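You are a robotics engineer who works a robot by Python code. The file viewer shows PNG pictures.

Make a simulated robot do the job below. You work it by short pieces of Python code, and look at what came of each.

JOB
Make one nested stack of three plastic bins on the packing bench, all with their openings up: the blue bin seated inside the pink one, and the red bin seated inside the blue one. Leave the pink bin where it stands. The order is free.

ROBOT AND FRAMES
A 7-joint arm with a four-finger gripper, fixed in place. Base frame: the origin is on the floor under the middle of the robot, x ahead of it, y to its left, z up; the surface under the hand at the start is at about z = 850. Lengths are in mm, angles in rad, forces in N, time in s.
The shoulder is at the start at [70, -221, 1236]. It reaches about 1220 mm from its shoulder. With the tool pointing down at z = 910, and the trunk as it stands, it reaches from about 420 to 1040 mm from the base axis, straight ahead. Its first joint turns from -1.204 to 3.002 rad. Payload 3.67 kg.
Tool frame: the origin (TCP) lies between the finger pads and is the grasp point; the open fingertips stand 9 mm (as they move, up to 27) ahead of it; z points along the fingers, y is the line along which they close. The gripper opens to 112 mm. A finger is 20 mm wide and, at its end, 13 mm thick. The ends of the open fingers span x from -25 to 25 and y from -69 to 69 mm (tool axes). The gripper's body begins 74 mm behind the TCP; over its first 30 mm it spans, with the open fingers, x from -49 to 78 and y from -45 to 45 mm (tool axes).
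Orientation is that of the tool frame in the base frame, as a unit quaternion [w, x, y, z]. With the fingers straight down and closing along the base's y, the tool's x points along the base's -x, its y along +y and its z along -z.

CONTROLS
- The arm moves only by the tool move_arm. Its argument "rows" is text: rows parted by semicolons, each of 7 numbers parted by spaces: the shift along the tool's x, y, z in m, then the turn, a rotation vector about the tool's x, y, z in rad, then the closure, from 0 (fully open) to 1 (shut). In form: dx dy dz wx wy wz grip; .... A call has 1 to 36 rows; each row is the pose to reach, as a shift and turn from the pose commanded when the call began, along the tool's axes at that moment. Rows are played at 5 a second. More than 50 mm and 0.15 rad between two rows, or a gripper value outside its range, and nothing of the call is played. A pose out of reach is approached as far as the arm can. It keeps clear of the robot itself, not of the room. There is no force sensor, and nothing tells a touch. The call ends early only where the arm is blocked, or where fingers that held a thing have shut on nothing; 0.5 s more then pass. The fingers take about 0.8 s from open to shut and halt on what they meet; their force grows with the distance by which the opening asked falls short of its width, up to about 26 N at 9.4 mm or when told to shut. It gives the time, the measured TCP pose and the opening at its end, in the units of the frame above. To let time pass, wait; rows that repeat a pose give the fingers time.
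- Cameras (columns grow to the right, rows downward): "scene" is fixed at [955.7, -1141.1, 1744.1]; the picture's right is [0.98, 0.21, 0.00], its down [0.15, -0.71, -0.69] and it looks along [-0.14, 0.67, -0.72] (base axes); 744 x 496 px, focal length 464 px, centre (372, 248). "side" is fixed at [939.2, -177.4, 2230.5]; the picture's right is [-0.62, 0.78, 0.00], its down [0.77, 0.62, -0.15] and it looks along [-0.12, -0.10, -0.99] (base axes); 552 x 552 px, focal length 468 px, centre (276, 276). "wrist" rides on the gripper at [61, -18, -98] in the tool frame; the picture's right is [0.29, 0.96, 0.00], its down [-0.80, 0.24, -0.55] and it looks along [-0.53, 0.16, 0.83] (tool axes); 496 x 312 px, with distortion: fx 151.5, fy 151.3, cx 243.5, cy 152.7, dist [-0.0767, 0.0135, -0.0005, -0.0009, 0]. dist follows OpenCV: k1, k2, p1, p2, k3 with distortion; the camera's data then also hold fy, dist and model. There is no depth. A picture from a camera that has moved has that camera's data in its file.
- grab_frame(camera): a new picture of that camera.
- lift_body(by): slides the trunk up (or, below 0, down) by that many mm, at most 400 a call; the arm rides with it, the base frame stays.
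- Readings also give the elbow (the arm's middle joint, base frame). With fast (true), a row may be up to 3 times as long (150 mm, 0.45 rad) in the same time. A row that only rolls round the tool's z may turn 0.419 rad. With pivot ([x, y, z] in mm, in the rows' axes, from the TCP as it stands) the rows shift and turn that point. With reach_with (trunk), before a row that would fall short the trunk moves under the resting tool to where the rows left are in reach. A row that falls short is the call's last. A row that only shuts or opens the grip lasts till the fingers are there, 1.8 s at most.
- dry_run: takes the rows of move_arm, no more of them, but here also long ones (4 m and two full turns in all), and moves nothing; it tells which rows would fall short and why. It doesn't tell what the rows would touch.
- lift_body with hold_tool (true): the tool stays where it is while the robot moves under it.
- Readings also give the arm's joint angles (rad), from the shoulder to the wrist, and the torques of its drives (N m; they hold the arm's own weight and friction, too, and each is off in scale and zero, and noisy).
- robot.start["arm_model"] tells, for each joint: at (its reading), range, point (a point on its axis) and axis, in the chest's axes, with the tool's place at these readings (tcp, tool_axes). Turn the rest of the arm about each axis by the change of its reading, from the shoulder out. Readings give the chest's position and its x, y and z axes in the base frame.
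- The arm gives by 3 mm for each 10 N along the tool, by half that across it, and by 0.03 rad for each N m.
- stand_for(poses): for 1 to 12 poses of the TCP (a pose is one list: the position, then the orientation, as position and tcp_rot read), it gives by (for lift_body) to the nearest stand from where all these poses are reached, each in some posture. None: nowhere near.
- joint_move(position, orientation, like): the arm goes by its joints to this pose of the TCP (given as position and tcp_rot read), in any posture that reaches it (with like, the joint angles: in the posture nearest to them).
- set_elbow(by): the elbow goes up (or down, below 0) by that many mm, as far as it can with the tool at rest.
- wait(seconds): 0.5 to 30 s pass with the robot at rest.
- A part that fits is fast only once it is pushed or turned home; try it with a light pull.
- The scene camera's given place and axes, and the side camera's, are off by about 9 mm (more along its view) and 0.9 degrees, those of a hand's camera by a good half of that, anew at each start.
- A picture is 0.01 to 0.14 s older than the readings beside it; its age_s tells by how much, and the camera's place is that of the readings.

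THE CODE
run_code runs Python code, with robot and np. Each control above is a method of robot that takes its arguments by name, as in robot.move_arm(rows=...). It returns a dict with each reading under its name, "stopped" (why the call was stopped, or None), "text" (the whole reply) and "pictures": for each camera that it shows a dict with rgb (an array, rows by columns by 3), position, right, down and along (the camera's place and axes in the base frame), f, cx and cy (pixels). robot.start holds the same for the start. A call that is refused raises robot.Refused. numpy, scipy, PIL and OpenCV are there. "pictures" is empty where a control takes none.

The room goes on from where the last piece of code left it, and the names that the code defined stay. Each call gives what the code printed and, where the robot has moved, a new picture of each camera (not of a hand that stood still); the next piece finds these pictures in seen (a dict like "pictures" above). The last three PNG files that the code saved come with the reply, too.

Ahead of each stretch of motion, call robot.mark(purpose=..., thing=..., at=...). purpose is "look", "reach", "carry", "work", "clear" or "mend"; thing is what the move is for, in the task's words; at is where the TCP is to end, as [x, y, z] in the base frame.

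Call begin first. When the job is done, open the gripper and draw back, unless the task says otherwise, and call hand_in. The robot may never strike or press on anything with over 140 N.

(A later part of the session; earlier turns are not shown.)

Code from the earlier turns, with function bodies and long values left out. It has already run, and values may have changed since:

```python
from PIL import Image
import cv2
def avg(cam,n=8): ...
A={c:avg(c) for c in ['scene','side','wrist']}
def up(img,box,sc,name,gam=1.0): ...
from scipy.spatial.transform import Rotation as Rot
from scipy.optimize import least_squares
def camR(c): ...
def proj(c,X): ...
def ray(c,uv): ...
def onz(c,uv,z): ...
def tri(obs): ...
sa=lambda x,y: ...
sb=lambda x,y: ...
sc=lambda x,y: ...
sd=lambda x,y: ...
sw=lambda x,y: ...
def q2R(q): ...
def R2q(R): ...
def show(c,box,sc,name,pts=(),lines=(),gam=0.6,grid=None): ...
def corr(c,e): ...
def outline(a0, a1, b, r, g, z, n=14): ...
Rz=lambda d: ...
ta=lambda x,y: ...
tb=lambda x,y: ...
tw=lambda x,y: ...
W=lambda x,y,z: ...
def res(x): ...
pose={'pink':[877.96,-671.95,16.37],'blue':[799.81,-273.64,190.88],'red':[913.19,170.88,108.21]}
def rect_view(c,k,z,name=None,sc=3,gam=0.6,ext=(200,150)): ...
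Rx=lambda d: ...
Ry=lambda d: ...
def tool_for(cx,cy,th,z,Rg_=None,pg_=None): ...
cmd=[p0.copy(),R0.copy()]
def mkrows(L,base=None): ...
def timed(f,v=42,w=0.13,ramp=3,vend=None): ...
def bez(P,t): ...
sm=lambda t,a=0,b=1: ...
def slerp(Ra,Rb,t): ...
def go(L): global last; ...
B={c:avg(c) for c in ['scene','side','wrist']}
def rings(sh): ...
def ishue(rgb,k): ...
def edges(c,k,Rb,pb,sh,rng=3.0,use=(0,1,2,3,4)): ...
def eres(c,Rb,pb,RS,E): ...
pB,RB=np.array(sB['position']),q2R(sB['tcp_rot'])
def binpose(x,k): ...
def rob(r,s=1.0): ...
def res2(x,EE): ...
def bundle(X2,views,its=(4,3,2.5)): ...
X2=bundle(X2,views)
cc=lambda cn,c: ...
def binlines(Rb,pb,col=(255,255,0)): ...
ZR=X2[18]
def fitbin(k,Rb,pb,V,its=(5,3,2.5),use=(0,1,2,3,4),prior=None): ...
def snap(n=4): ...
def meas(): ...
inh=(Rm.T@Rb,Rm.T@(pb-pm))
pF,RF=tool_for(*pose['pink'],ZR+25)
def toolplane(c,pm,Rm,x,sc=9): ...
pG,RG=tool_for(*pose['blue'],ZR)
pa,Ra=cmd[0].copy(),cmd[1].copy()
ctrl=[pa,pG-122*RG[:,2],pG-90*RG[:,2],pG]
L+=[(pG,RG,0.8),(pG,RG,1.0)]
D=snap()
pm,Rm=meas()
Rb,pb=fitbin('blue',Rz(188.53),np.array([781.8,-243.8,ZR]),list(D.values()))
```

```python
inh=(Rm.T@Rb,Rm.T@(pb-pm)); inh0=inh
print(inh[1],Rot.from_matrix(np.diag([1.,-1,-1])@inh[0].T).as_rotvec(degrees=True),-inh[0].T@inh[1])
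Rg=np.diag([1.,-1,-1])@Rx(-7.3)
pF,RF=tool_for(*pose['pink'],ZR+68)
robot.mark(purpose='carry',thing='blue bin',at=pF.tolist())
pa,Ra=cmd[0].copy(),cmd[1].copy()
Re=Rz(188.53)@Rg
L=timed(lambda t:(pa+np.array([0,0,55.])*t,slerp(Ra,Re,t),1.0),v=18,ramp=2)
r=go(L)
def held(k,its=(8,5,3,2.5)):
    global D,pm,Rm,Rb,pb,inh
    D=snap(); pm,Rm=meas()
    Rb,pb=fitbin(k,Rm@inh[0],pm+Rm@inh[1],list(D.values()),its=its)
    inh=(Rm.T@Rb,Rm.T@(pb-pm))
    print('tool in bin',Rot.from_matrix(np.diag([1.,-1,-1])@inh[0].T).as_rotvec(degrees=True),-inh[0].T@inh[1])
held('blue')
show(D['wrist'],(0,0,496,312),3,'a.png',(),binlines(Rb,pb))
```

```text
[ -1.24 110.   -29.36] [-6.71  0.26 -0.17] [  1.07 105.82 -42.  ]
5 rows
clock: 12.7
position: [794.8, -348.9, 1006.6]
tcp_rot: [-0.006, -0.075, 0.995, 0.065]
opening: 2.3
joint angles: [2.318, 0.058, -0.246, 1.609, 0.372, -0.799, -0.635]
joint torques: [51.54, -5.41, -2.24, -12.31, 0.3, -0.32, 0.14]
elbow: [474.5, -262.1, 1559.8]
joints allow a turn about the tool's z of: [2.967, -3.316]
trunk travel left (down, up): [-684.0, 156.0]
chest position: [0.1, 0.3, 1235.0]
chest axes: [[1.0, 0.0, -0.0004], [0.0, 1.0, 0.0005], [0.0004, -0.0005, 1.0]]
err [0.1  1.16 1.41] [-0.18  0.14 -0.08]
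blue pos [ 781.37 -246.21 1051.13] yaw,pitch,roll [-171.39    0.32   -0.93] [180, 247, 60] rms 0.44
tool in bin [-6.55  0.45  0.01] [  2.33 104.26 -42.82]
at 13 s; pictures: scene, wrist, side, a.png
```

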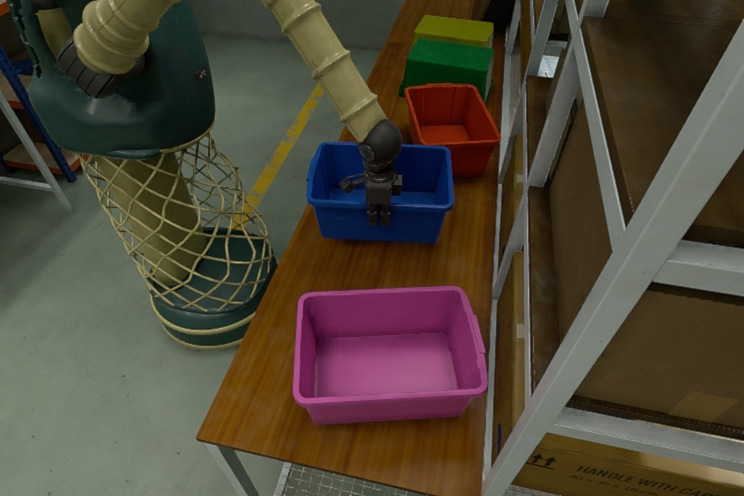

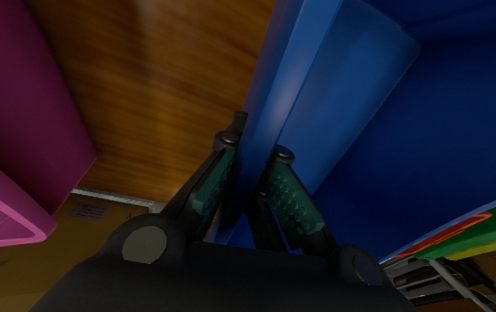

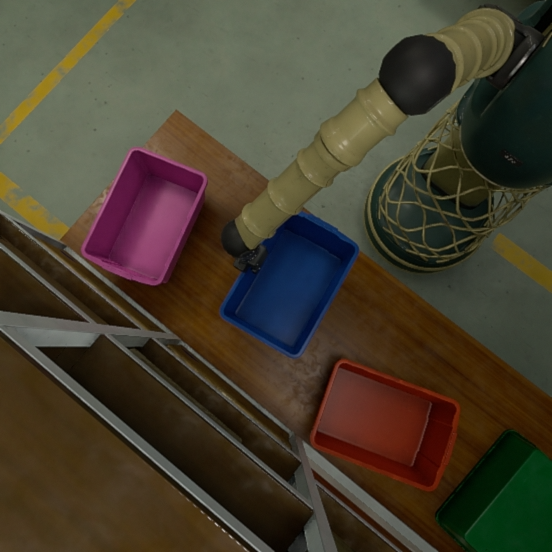

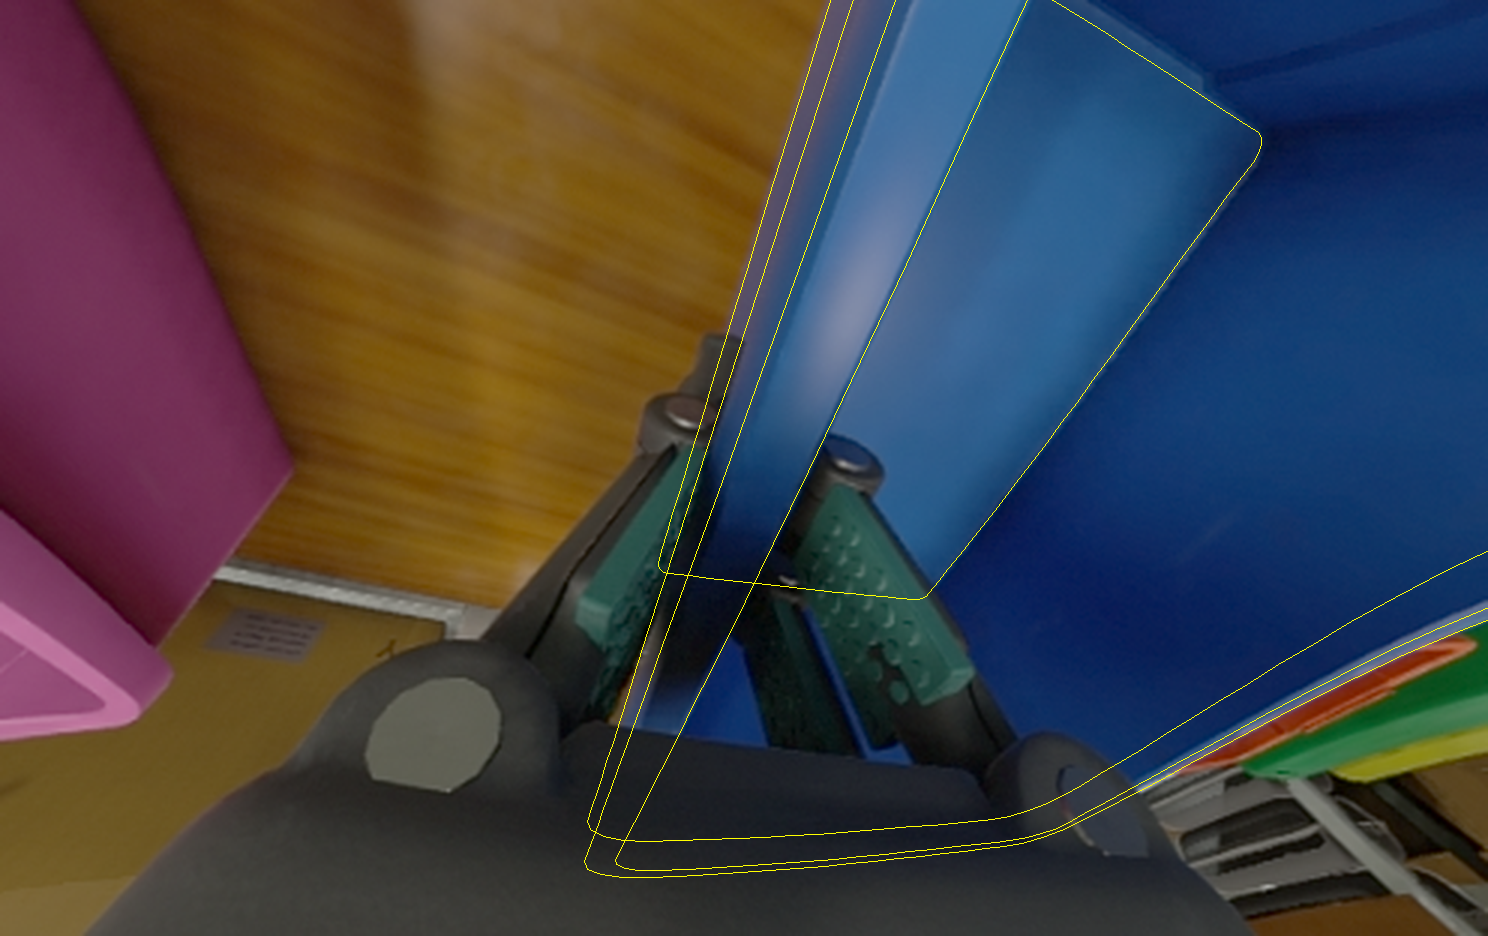

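```python
pm,Rm=meas()
Rg=inh[0].T.copy(); pg=-inh[0].T@inh[1]
# command offsets: fade from the present command into the model path
pa,Ra=cmd[0].copy(),cmd[1].copy()
pk=pose['pink']
def carry(ctrl,th0,th1,a=0.05,b=0.9):
    pa,Ra=cmd[0].copy(),cmd[1].copy()
    q0,Q0=tool_for(ctrl[0][0],ctrl[0][1],th0,ctrl[0][2]); dp=pa-q0; dR=Rot.from_matrix(Q0.T@Ra).as_rotvec()
    def f(t):
        c=bez(ctrl,t); u=np.clip((t-a)/(b-a),0,1); th=th0+(th1-th0)*(0.7*sm(u)+0.3*u)
        p,R=tool_for(c[0],c[1],th,c[2]); w=1-sm(t,0,.3)
        return p+w*dp,R@Rot.from_rotvec(w*dR).as_matrix(),1.0
    return f
ctrl=[pb,pb+[0,0,150],[795,-330,1215],[830,-520,1190],[pk[0]-8,pk[1]+5,1200],[pk[0],pk[1],ZR+163]]
L=timed(carry(ctrl,188.53,pk[2]),v=38,w=0.135,ramp=3)
def clear(L,obst):
    RS=rings(X2[28:43]); body=np.vstack([RS[1]]+[RS[2]*(1-t)+RS[3]*t for t in(0,.25,.5,.75)])
    for p,R,g in L:
        Rb_=R@Rg.T; pb_=p-Rb_@pg; X=body@Rb_.T+pb_; o=[]
        for (cx,cy,th),zt in obst:
            Y=(X-[cx,cy,zt])@Rz(th); d=np.c_[np.abs(Y[:,0]-5)-177,np.abs(Y[:,1])-121,Y[:,2]]
            o.append(np.linalg.norm(np.clip(d,0,None),axis=1).min().round())
        print(p,pb_,round(np.degrees(np.arctan2(Rb_[1,0],Rb_[0,0]))),'xmax',X[:,0].max().round(),o)
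clear(L,[(pose['pink'],ZR),(pose['red'],ZR)])
print(len(L),robot.dry_run(rows=mkrows(L))['text'])
```

```text
[ 794.74 -350.3  1017.56] [ 781.37 -247.45 1061.75] -171 xmax 964.0 [np.float64(183.0), np.float64(103.0)]
[ 794.64 -352.56 1042.16] [ 781.74 -249.61 1086.24] -172 xmax 964.0 [np.float64(189.0), np.float64(109.0)]
[ 785.49 -362.26 1076.51] [ 783.24 -258.38 1120.25] -178 xmax 958.0 [np.float64(174.0), np.float64(129.0)]
[ 773.94 -374.33 1099.48] [ 785.47 -270.92 1142.86] 175 xmax 964.0 [np.float64(149.0), np.float64(151.0)]
[ 762.79 -385.43 1114.27] [ 787.9  -284.34 1157.38] 167 xmax 975.0 [np.float64(126.0), np.float64(169.0)]
[ 752.25 -395.4  1124.76] [ 790.51 -298.44 1167.69] 160 xmax 985.0 [np.float64(106.0), np.float64(182.0)]
[ 742.54 -404.24 1132.48] [ 793.25 -313.13 1175.32] 152 xmax 991.0 [np.float64(89.0), np.float64(188.0)]
[ 733.84 -411.98 1138.23] [ 796.11 -328.33 1181.05] 145 xmax 994.0 [np.float64(76.0), np.float64(186.0)]
[ 726.36 -418.7  1142.62] [ 799.09 -343.97 1185.44] 137 xmax 995.0 [np.float64(66.0), np.float64(182.0)]
[ 720.27 -424.52 1145.99] [ 802.2  -360.   1188.81] 130 xmax 993.0 [np.float64(61.0), np.float64(183.0)]
[ 715.73 -429.6  1148.54] [ 805.43 -376.41 1191.37] 122 xmax 987.0 [np.float64(59.0), np.float64(190.0)]
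[ 712.87 -434.12 1150.43] [ 808.78 -393.19 1193.26] 114 xmax 980.0 [np.float64(58.0), np.float64(204.0)]
[ 711.81 -438.28 1151.77] [ 812.27 -410.32 1194.59] 107 xmax 970.0 [np.float64(59.0), np.float64(224.0)]
[ 712.62 -442.31 1152.63] [ 815.88 -427.8  1195.45] 99 xmax 958.0 [np.float64(60.0), np.float64(250.0)]
[ 715.36 -446.43 1153.09] [ 819.64 -445.64 1195.91] 92 xmax 944.0 [np.float64(60.0), np.float64(277.0)]
[ 720.05 -450.9  1153.18] [ 823.53 -463.83 1196.  ] 84 xmax 958.0 [np.float64(60.0), np.float64(297.0)]
[ 726.7  -455.96 1152.94] [ 827.58 -482.39 1195.77] 77 xmax 978.0 [np.float64(60.0), np.float64(307.0)]
[ 735.27 -461.87 1152.39] [ 831.8  -501.33 1195.22] 69 xmax 997.0 [np.float64(60.0), np.float64(315.0)]
[ 745.71 -468.88 1151.53] [ 836.21 -520.7  1194.35] 61 xmax 1014.0 [np.float64(59.0), np.float64(327.0)]
[ 757.94 -477.26 1150.34] [ 840.84 -540.53 1193.16] 54 xmax 1028.0 [np.float64(58.0), np.float64(346.0)]
[ 771.86 -487.27 1148.76] [ 845.72 -560.89 1191.59] 46 xmax 1040.0 [np.float64(56.0), np.float64(369.0)]
[ 787.39 -499.23 1146.7 ] [ 850.93 -581.92 1189.52] 39 xmax 1048.0 [np.float64(54.0), np.float64(398.0)]
[ 804.48 -513.53 1143.9 ] [ 856.59 -603.86 1186.72] 31 xmax 1055.0 [np.float64(51.0), np.float64(431.0)]
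[ 823.22 -530.89 1139.73] [ 862.99 -627.29 1182.56] 24 xmax 1059.0 [np.float64(47.0), np.float64(469.0)]
[ 842.2  -551.09 1132.62] [ 870.29 -651.52 1175.44] 17 xmax 1062.0 [np.float64(40.0), np.float64(508.0)]
[ 849.72 -566.84 1121.59] [ 876.33 -667.67 1164.42] 16 xmax 1067.0 [np.float64(29.0), np.float64(526.0)]
[ 851.77 -569.92 1113.87] [ 878.37 -670.75 1156.69] 16 xmax 1069.0 [np.float64(21.0), np.float64(527.0)]
27 every row is in reach
at 13 s; pictures: scene, wrist, side
```

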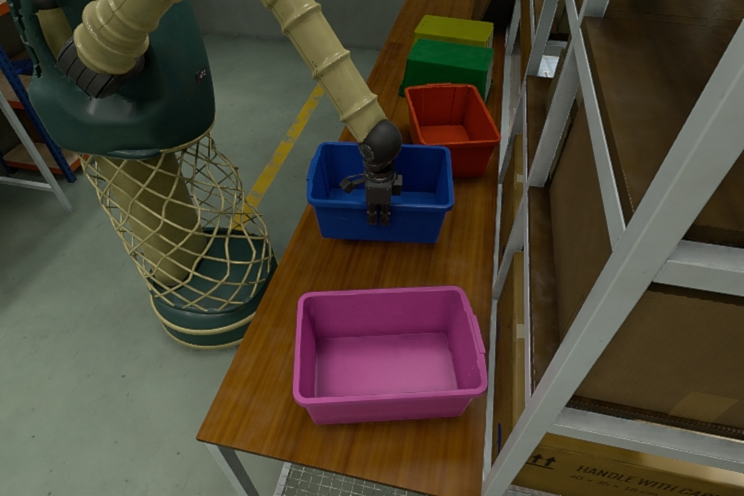

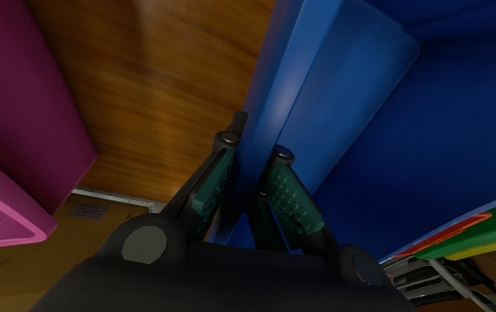

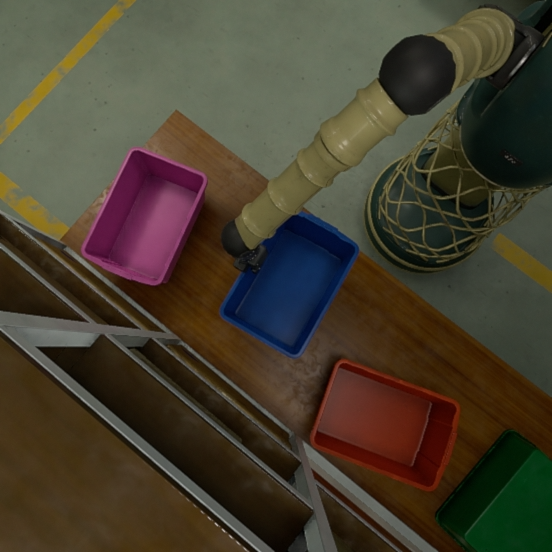

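```python
r=go(L)
held('blue')
Rp,pp=fitbin('pink',*binpose(X2,'pink'),list(D.values()),its=(3,2.5),use=(0,1,2,3))
LL=binlines(Rb,pb)+binlines(*binpose(X2,'pink'),col=(0,255,0))
show(D['wrist'],(0,0,496,312),3,'a.png',(),LL)
show(D['scene'],(260,170,540,450),4,'b.png',(),LL)
show(D['side'],(30,100,260,320),4.5,'c.png',(),LL)
```

```text
27 rows
clock: 18.7
position: [852.2, -570.6, 1116.4]
tcp_rot: [0.053, 0.989, 0.139, 0.013]
opening: 2.3
joint angles: [2.068, -0.101, -0.955, 1.286, 0.871, -1.143, 1.96]
joint torques: [56.89, -5.52, -15.61, -10.75, -0.17, 0.53, 0.0]
elbow: [537.9, -200.3, 1468.6]
joints allow a turn about the tool's z of: [1.047, -5.934]
trunk travel left (down, up): [-684.0, 156.0]
chest position: [0.4, -1.4, 1236.6]
chest axes: [[1.0, 0.0, -0.0003], [0.0, 1.0, 0.0006], [0.0003, -0.0006, 1.0]]
err [ 0.43 -0.68  2.53] [0.33 0.18 0.06]
blue pos [ 880.82 -672.19 1156.96] yaw,pitch,roll [16.25 -0.7   0.63] [217, 177, 57] rms 0.46
tool in bin [-6.85 -0.09  0.21] [  0.45 105.09 -41.73]
pink pos [ 878.48 -671.15  993.67] yaw,pitch,roll [16.08  0.05  0.15] [77, 50, 18] rms 0.42
at 19 s; pictures: scene, wrist, side, a.png, b.png, c.png
```

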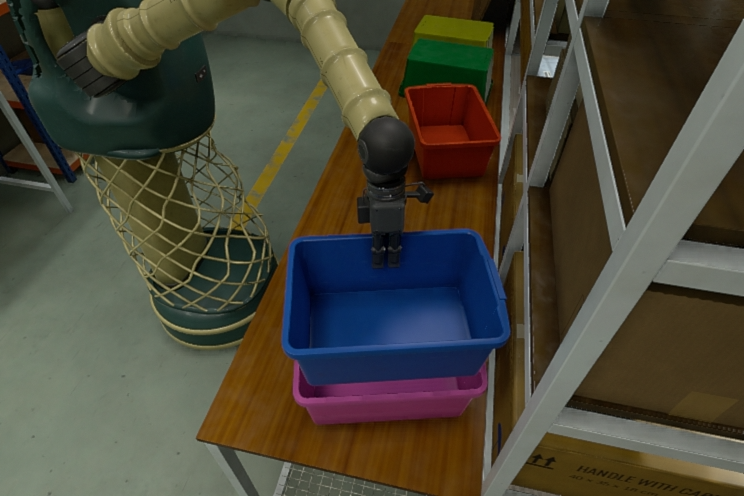

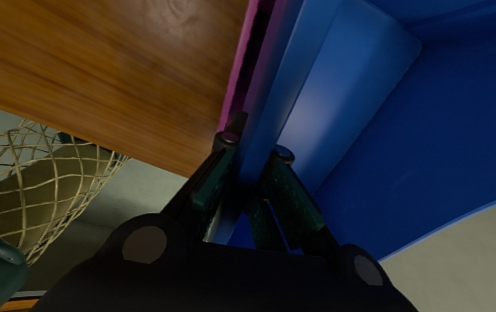

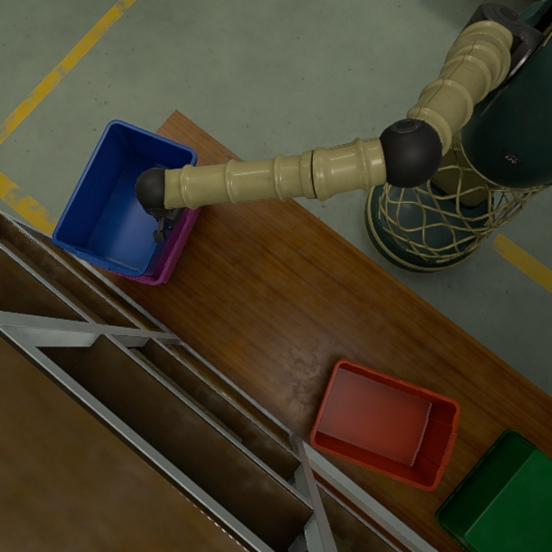

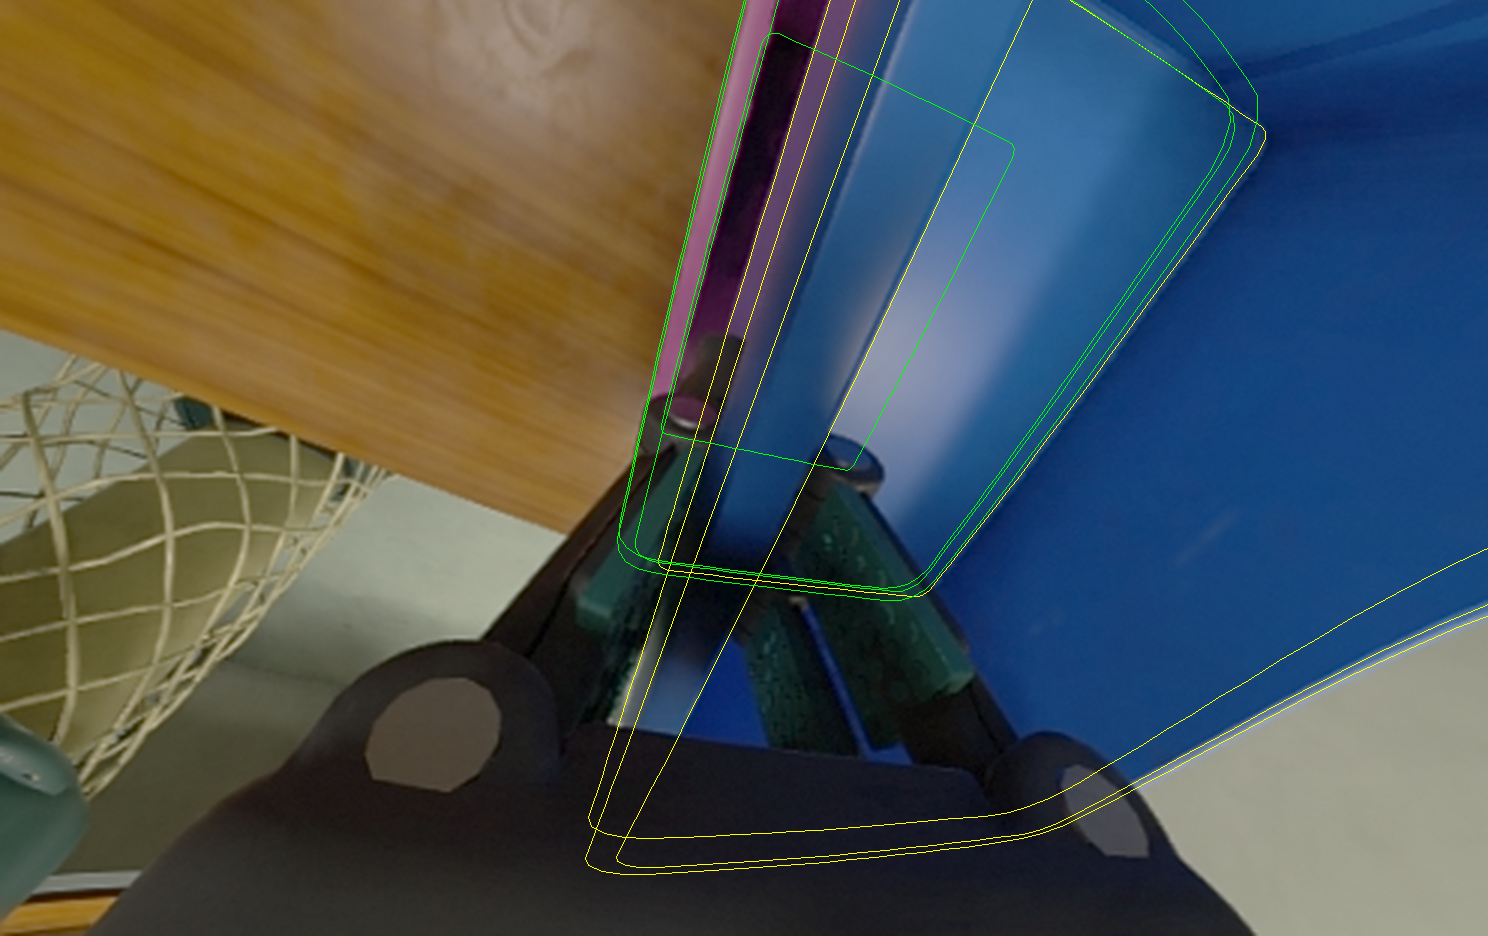

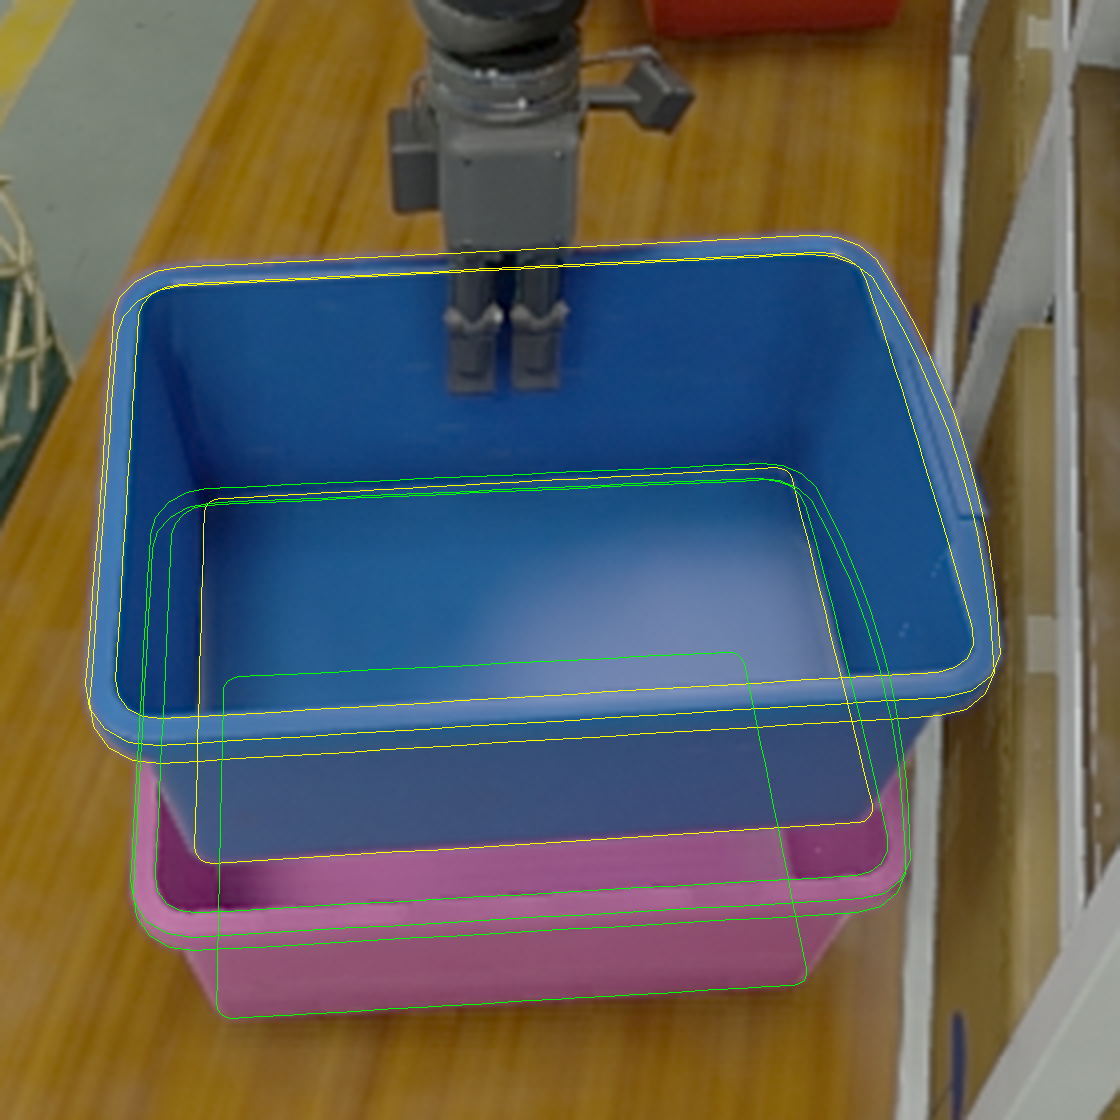

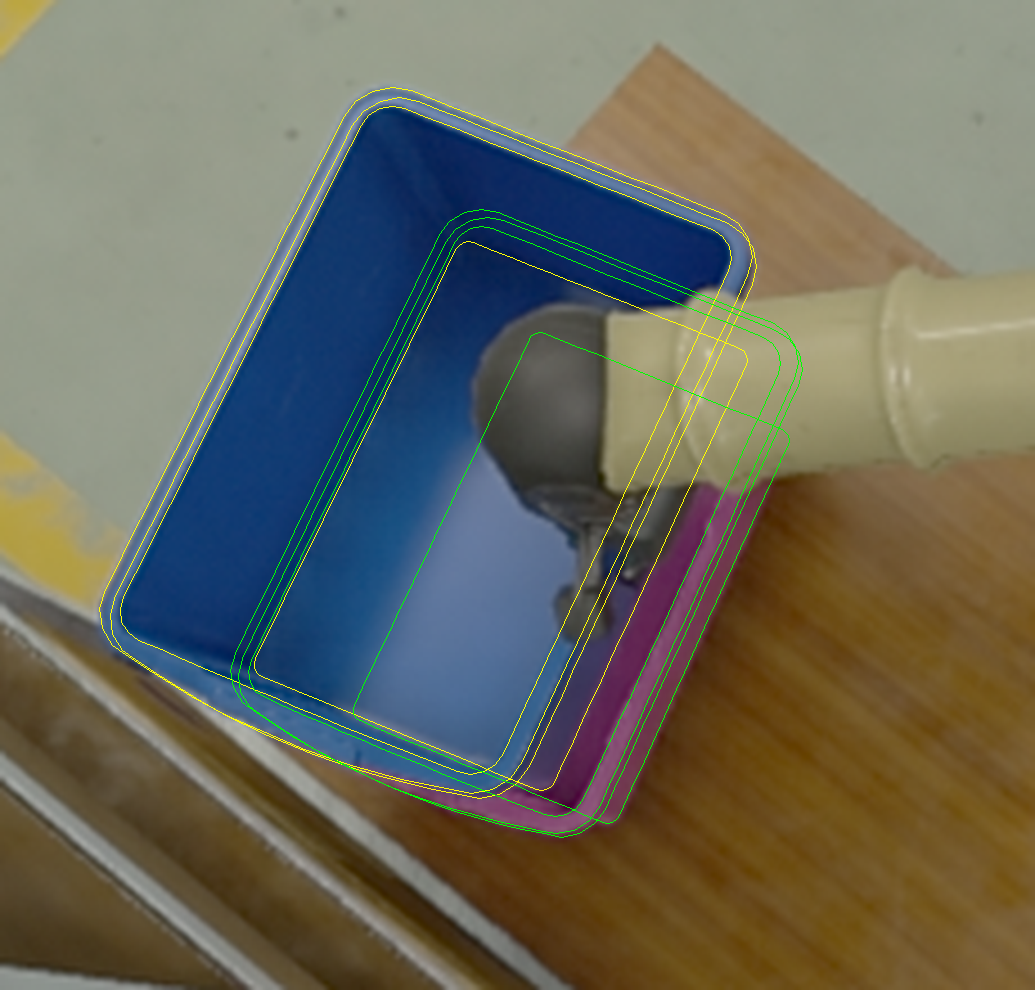

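```python
def target_cmd(Rt,pt):
    # command that brings the held bin from its measured pose to (Rt,pt)
    dR=Rt@Rb.T
    return pt+dR@(pm-pb)+0.5*(cmd[0]-pm), dR@cmd[1]
pT,RT=target_cmd(Rz(pk[2]),np.array([pk[0],pk[1],ZR+70])); pT[2]=ZR+27
print(pT,cmd[0])
pa,Ra=cmd[0].copy(),cmd[1].copy()
def f(t):
    u=sm(t,0,.5); p=pa+(pT-pa)*[u,u,t]; return p,slerp(Ra,RT,u),1.0
L=timed(f,v=20,ramp=3)
r=go(L)
held('blue',its=(4,3,2.5))
Rp,pp=fitbin('pink',*binpose(X2,'pink'),list(D.values()),its=(3,2.5),use=(0,1,2))
show(D['wrist'],(0,0,496,312),3,'a.png')
ok=np.linalg.norm(pb[:2]-pk[:2])<5 and abs(pb[2]-ZR-70)<6 and r['stopped'] is None
print(ok)
if ok:
    robot.mark(purpose='clear',thing='blue bin',at=(pT+[0,0,70]).tolist())
    r=go([(pT,RT,g) for g in(0.86,0.74,0.58)])
    D=snap(); pm,Rm=meas()
    Rb,pb=fitbin('blue',Rz(pk[2]),np.array([pk[0],pk[1],ZR+25]),list(D.values()),its=(8,5,3,2.5),use=(0,3,4))
    Rp,pp=fitbin('pink',*binpose(X2,'pink'),list(D.values()),its=(3,2.5),use=(0,1,2))
    show(D['scene'],(260,200,540,450),4,'b.png')
```

```text
[ 849.51 -569.3  1020.69] [ 851.77 -569.92 1113.87]
7 rows
clock: 20.5
position: [850.6, -569.3, 1022.3]
tcp_rot: [0.062, 0.988, 0.14, 0.005]
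opening: 2.3
joint angles: [1.984, -0.093, -0.902, 1.312, 0.899, -1.026, 1.951]
joint torques: [58.57, -5.05, -15.12, -9.87, -0.03, 0.57, 0.06]
elbow: [555.1, -201.3, 1422.4]
joints allow a turn about the tool's z of: [1.047, -5.934]
trunk travel left (down, up): [-684.0, 156.0]
chest position: [0.9, -1.4, 1234.9]
chest axes: [[1.0, 0.0, -0.0006], [0.0, 1.0, 0.0007], [0.0006, -0.0007, 1.0]]
err [1.09 0.   1.61] [ 0.06 -0.14 -0.23]
blue pos [ 879.96 -670.61 1064.75] yaw,pitch,roll [16.24  0.54 -0.28] [193, 172, 58] rms 0.41
tool in bin [-6.84  0.11  0.14] [  0.54 105.68 -41.92]
pink pos [ 878.91 -670.79  993.53] yaw,pitch,roll [16.27  0.35  0.02] [38, 22, 8] rms 0.43
True
3 rows
clock: 21.8
position: [851.3, -570.0, 1025.3]
tcp_rot: [0.061, 0.988, 0.14, 0.007]
opening: 46.6
joint angles: [1.986, -0.093, -0.902, 1.311, 0.899, -1.026, 1.95]
joint torques: [51.84, -3.81, -11.71, -8.2, -0.13, -0.03, 0.19]
elbow: [555.3, -201.7, 1424.2]
joints allow a turn about the tool's z of: [1.047, -5.934]
trunk travel left (down, up): [-684.0, 156.0]
chest position: [-1.1, -0.4, 1235.0]
chest axes: [[1.0, 0.0, 0.0001], [0.0, 1.0, 0.0002], [-0.0001, -0.0002, 1.0]]
err [ 1.79 -0.7   4.61] [ 0.14  0.1  -0.22]
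blue pos [ 871.53 -664.19 1029.99] yaw,pitch,roll [16.5  -2.97  1.35] [80, 122, 52] rms 0.74
pink pos [ 878.47 -666.67  995.42] yaw,pitch,roll [18.83  3.15 -2.85] [3, 8, 0] rms 0.37
at 22 s; pictures: scene, wrist, side, a.png, b.png
```

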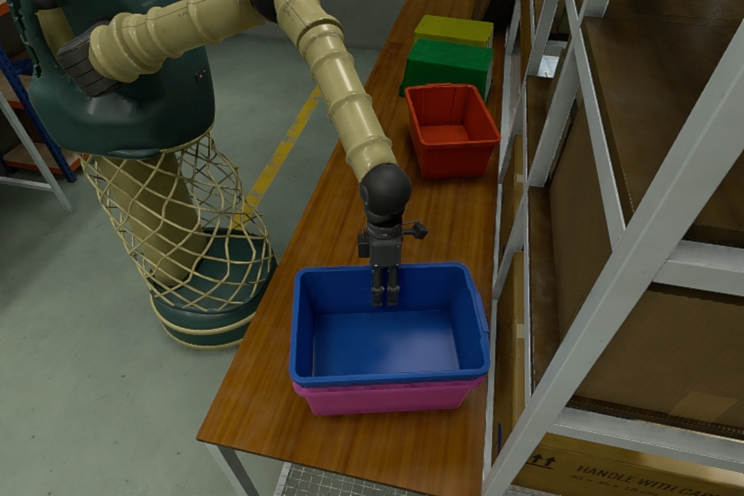

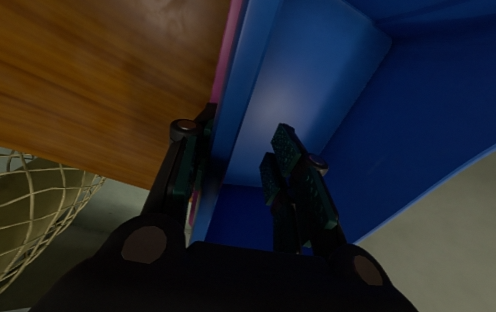

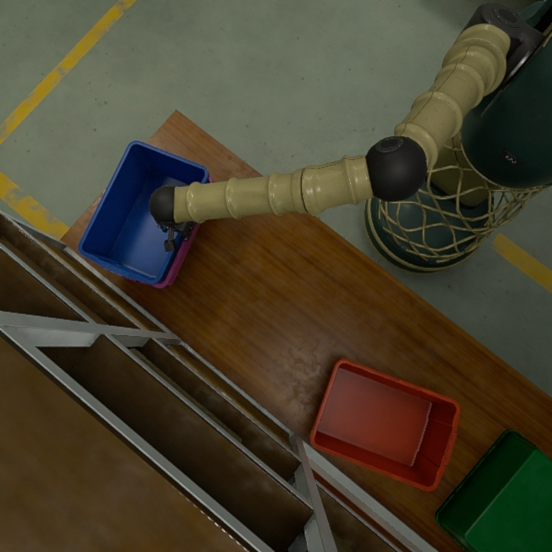

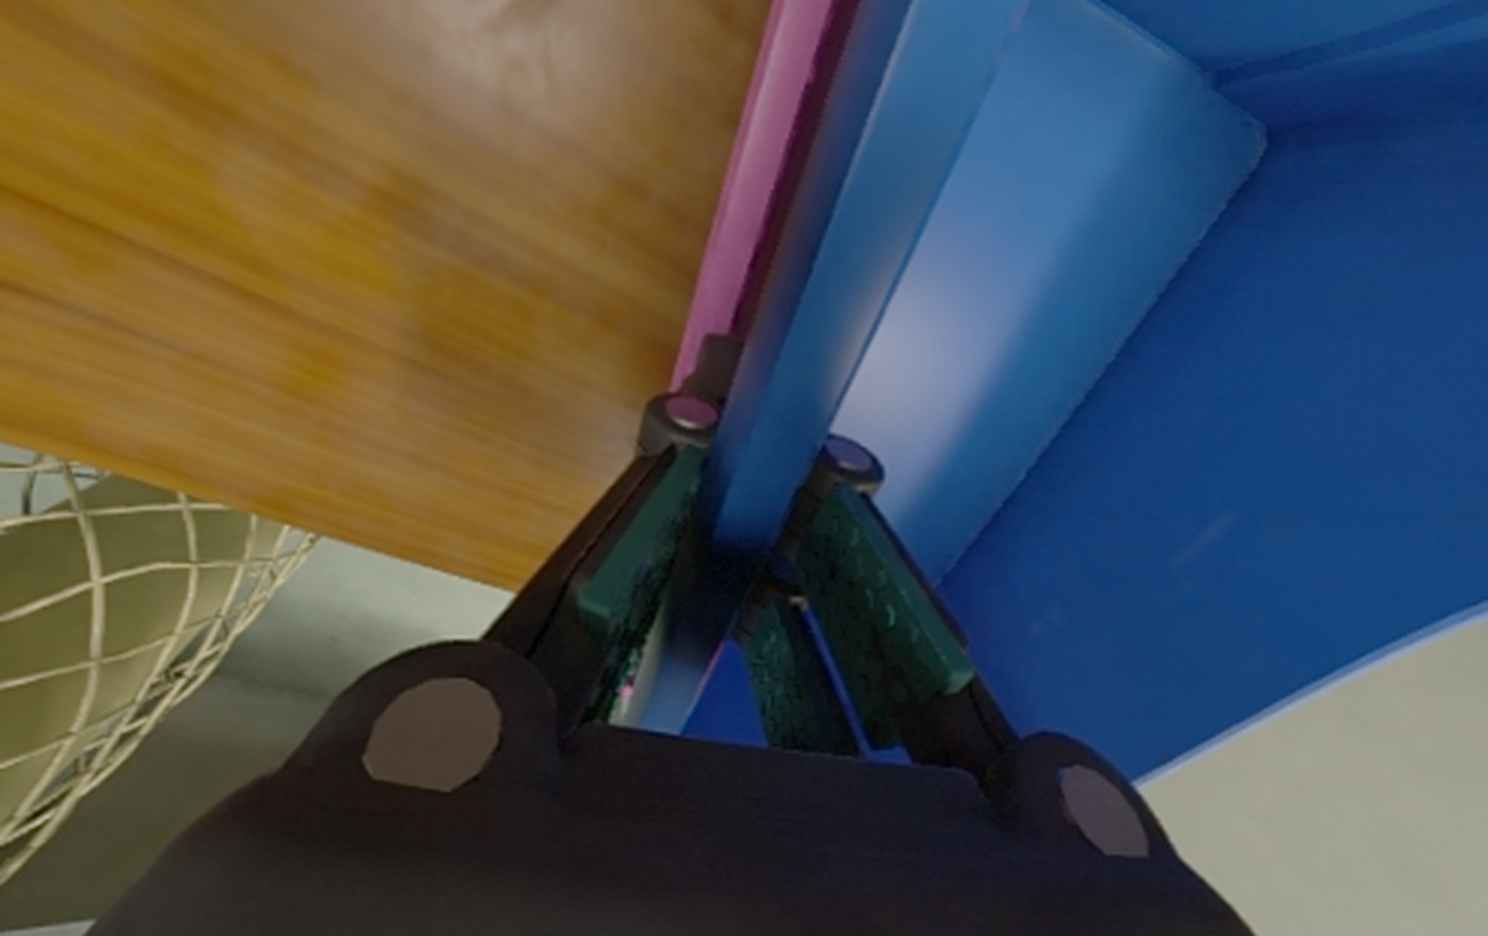

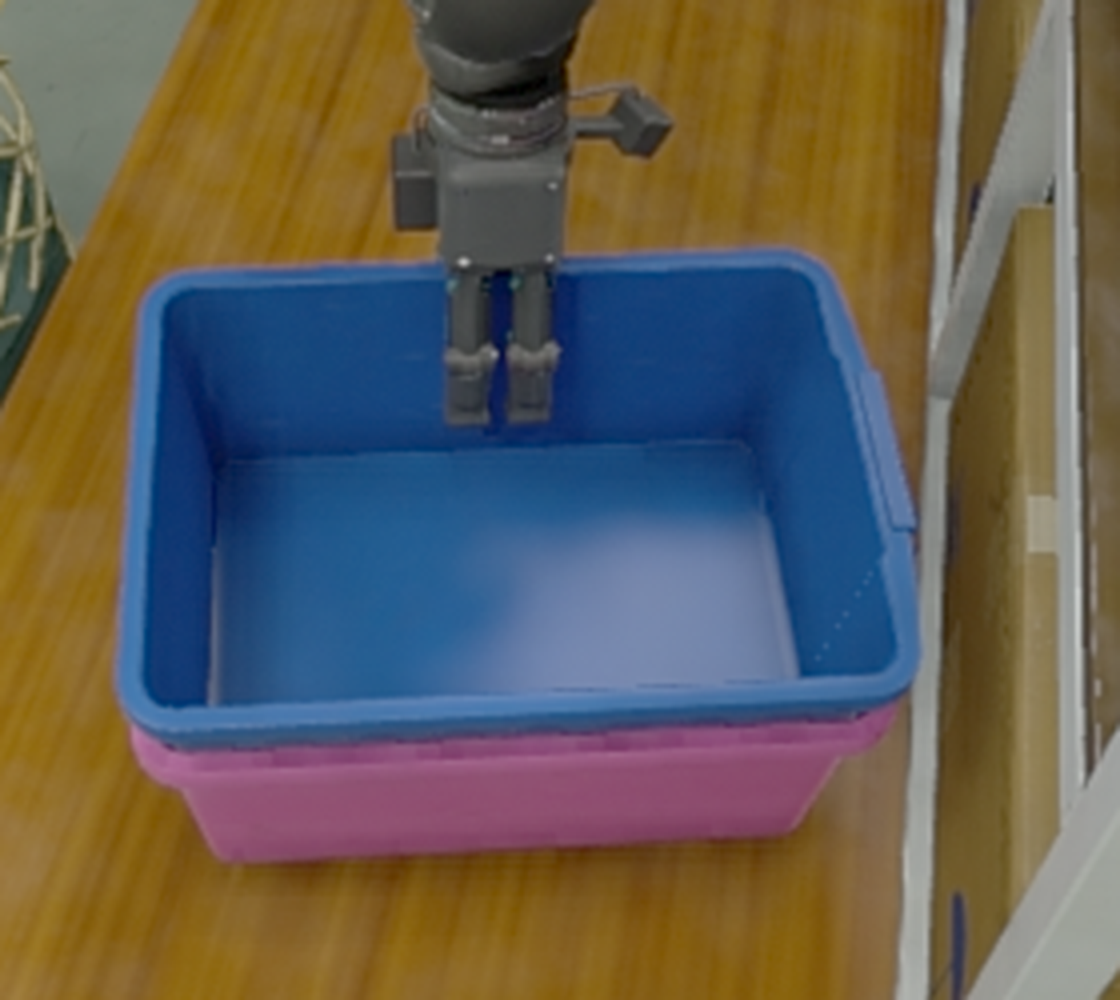

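```python
D=snap(8)
for dy in (0,10,20):
    Rp,pp=fitbin('pink',Rz(16),np.array([pk[0]-dy*.5,pk[1]+dy,ZR]),[D['scene'],D['side']],its=(6,4,3,2.5),use=(0,1,2))
for dz in (20,30,40):
    Rb,pb=fitbin('blue',Rz(16),np.array([pk[0]-7,pk[1]+10,ZR+dz]),list(D.values()),its=(6,4,3,2.5,2.5),use=(0,1,3,4))
LL=binlines(Rb,pb)+binlines(Rp,pp,col=(0,255,0))
show(D['wrist'],(0,0,496,312),3,'a.png',(),LL,gam=.5)
show(D['scene'],(260,200,540,450),4.5,'b.png',(),LL)
show(D['side'],(50,120,240,310),6,'c.png',(),LL)
```

```text
pink pos [ 874.62 -657.84  992.24] yaw,pitch,roll [15.71 -0.22  2.46] [30, 24] rms 0.45
pink pos [ 873.05 -654.75  996.  ] yaw,pitch,roll [15.79  0.18 -0.41] [37, 4] rms 0.26
pink pos [ 872.86 -654.57  996.3 ] yaw,pitch,roll [15.8   0.09 -0.61] [36, 4] rms 0.25
blue pos [ 872.5  -666.63 1016.63] yaw,pitch,roll [16.75 -0.56  0.56] [61, 162, 34] rms 0.8
blue pos [ 874.14 -659.41 1044.68] yaw,pitch,roll [15.59 -0.29  2.97] [135, 133, 51] rms 0.59
blue pos [ 874.06 -658.33 1046.89] yaw,pitch,roll [15.62 -0.1   3.46] [194, 147, 76] rms 0.45
at 22 s; pictures: a.png, b.png, c.png
```

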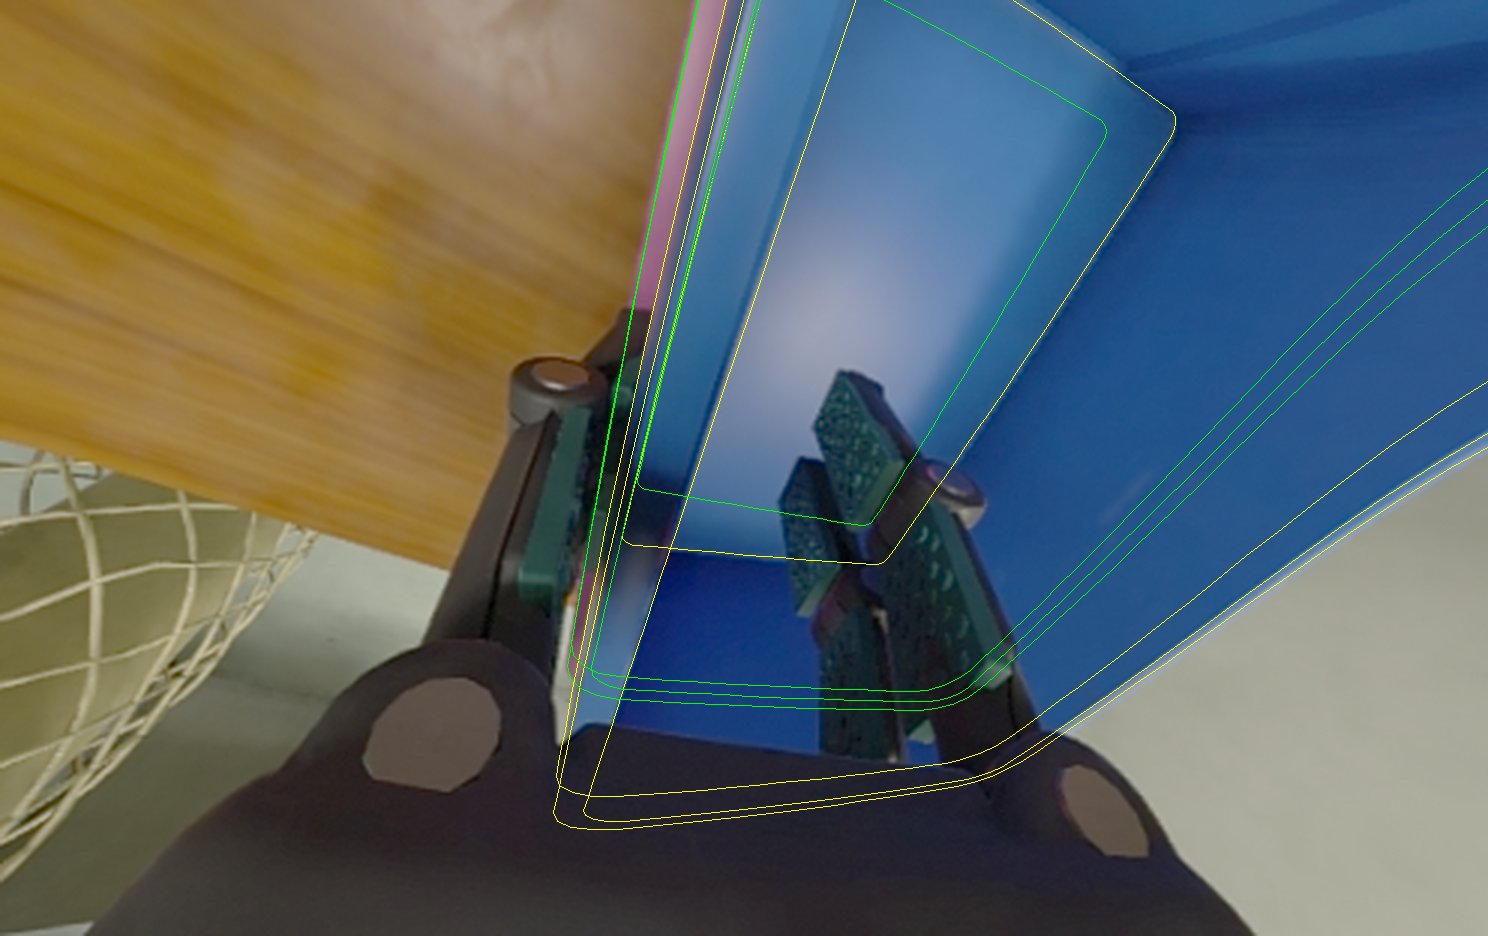

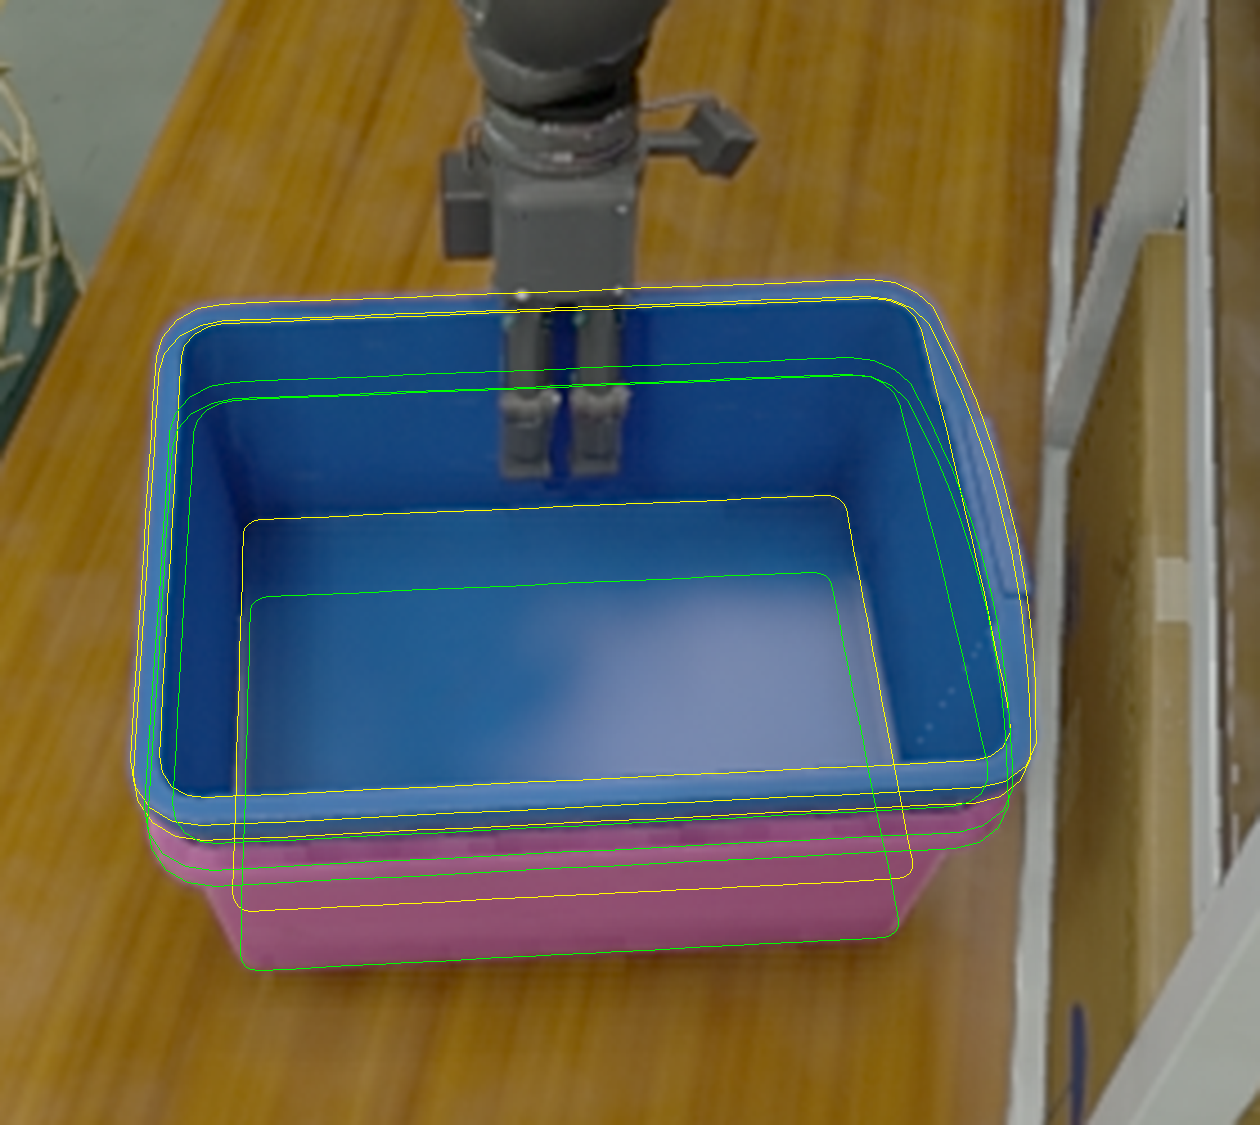

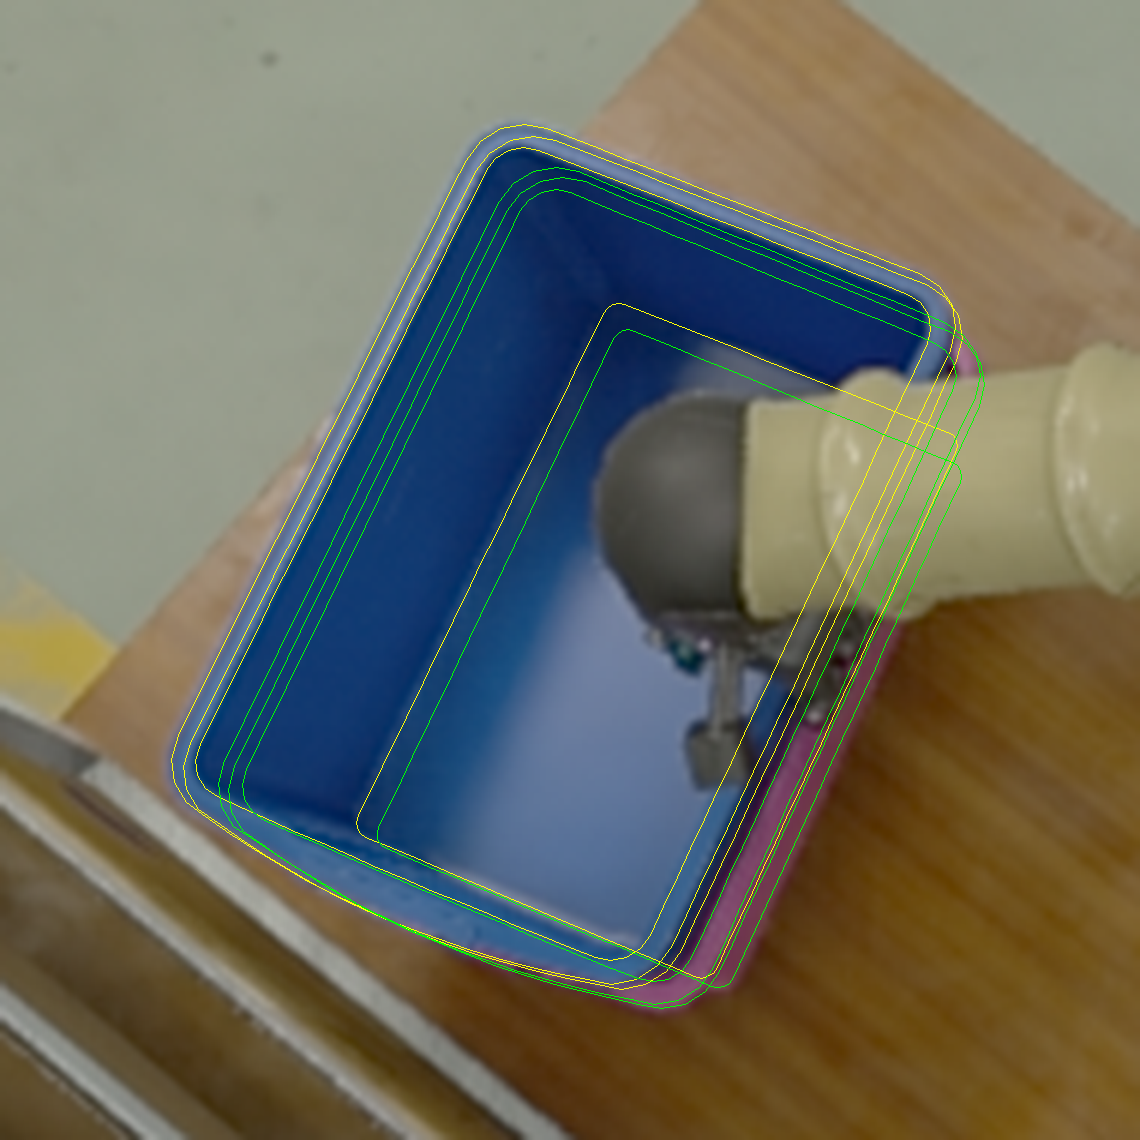

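```python
def fitflat(k,v,V,z=None,its=(4,3,2.5),use=(0,1,2)):
    sh=X2[28:43]; RS=rings(sh); v=np.array(v,float); z=ZR if z is None else z
    for rng in its:
        EE=[(c,edges(c,k,Rz(v[2]),np.r_[v[:2],z],sh,rng,use)) for c in V]
        f=lambda x: np.concatenate([rob(eres(c,Rz(x[2]),np.r_[x[:2],z],RS,E),rng/3) for c,E in EE])
        o=least_squares(f,v); v=o.x
    print(k,v,[len(E) for c,E in EE],np.sqrt(np.mean(o.fun**2)).round(2)); return v
pk0=fitflat('pink',pk,[cc('scene',A['scene']),cc('side',A['side'])],use=(2,))
pk1=fitflat('pink',[873,-655,15.8],[D['scene'],D['side']],use=(2,))
pk1b=fitflat('pink',[873,-655,15.8],list(D.values()))
tl=lambda X:Rm.T@(X-pm)
print('blue lip bottom/top in tool',tl(pb+Rb@[0,120,-15]),tl(pb+Rb@[0,119,0]))
print('pink rim in tool',[tl(np.r_[pk1b[:2],ZR]+Rz(pk1b[2])@[0,v,0]) for v in(109,120)])
Image.fromarray(toolplane(D['wrist'],pm,Rm,25)).save('a.png')
show(D['wrist'],(140,60,300,260),6,'b.png',gam=.4)
```

```text
pink [ 877.96 -670.8    16.13] [27, 24] 0.31
pink [ 872.34 -654.64   15.7 ] [27, 0] 0.19
pink [ 872.79 -654.06   15.68] [37, 5, 9] 0.5
blue lip bottom/top in tool [ -1.64 -27.59 -17.36] [ -1.73 -23.87 -31.93]
pink rim in tool [array([ -1.77, -25.98,  28.65]), array([ -1.68, -36.9 ,  27.3 ])]
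at 22 s; pictures: a.png, b.png
```

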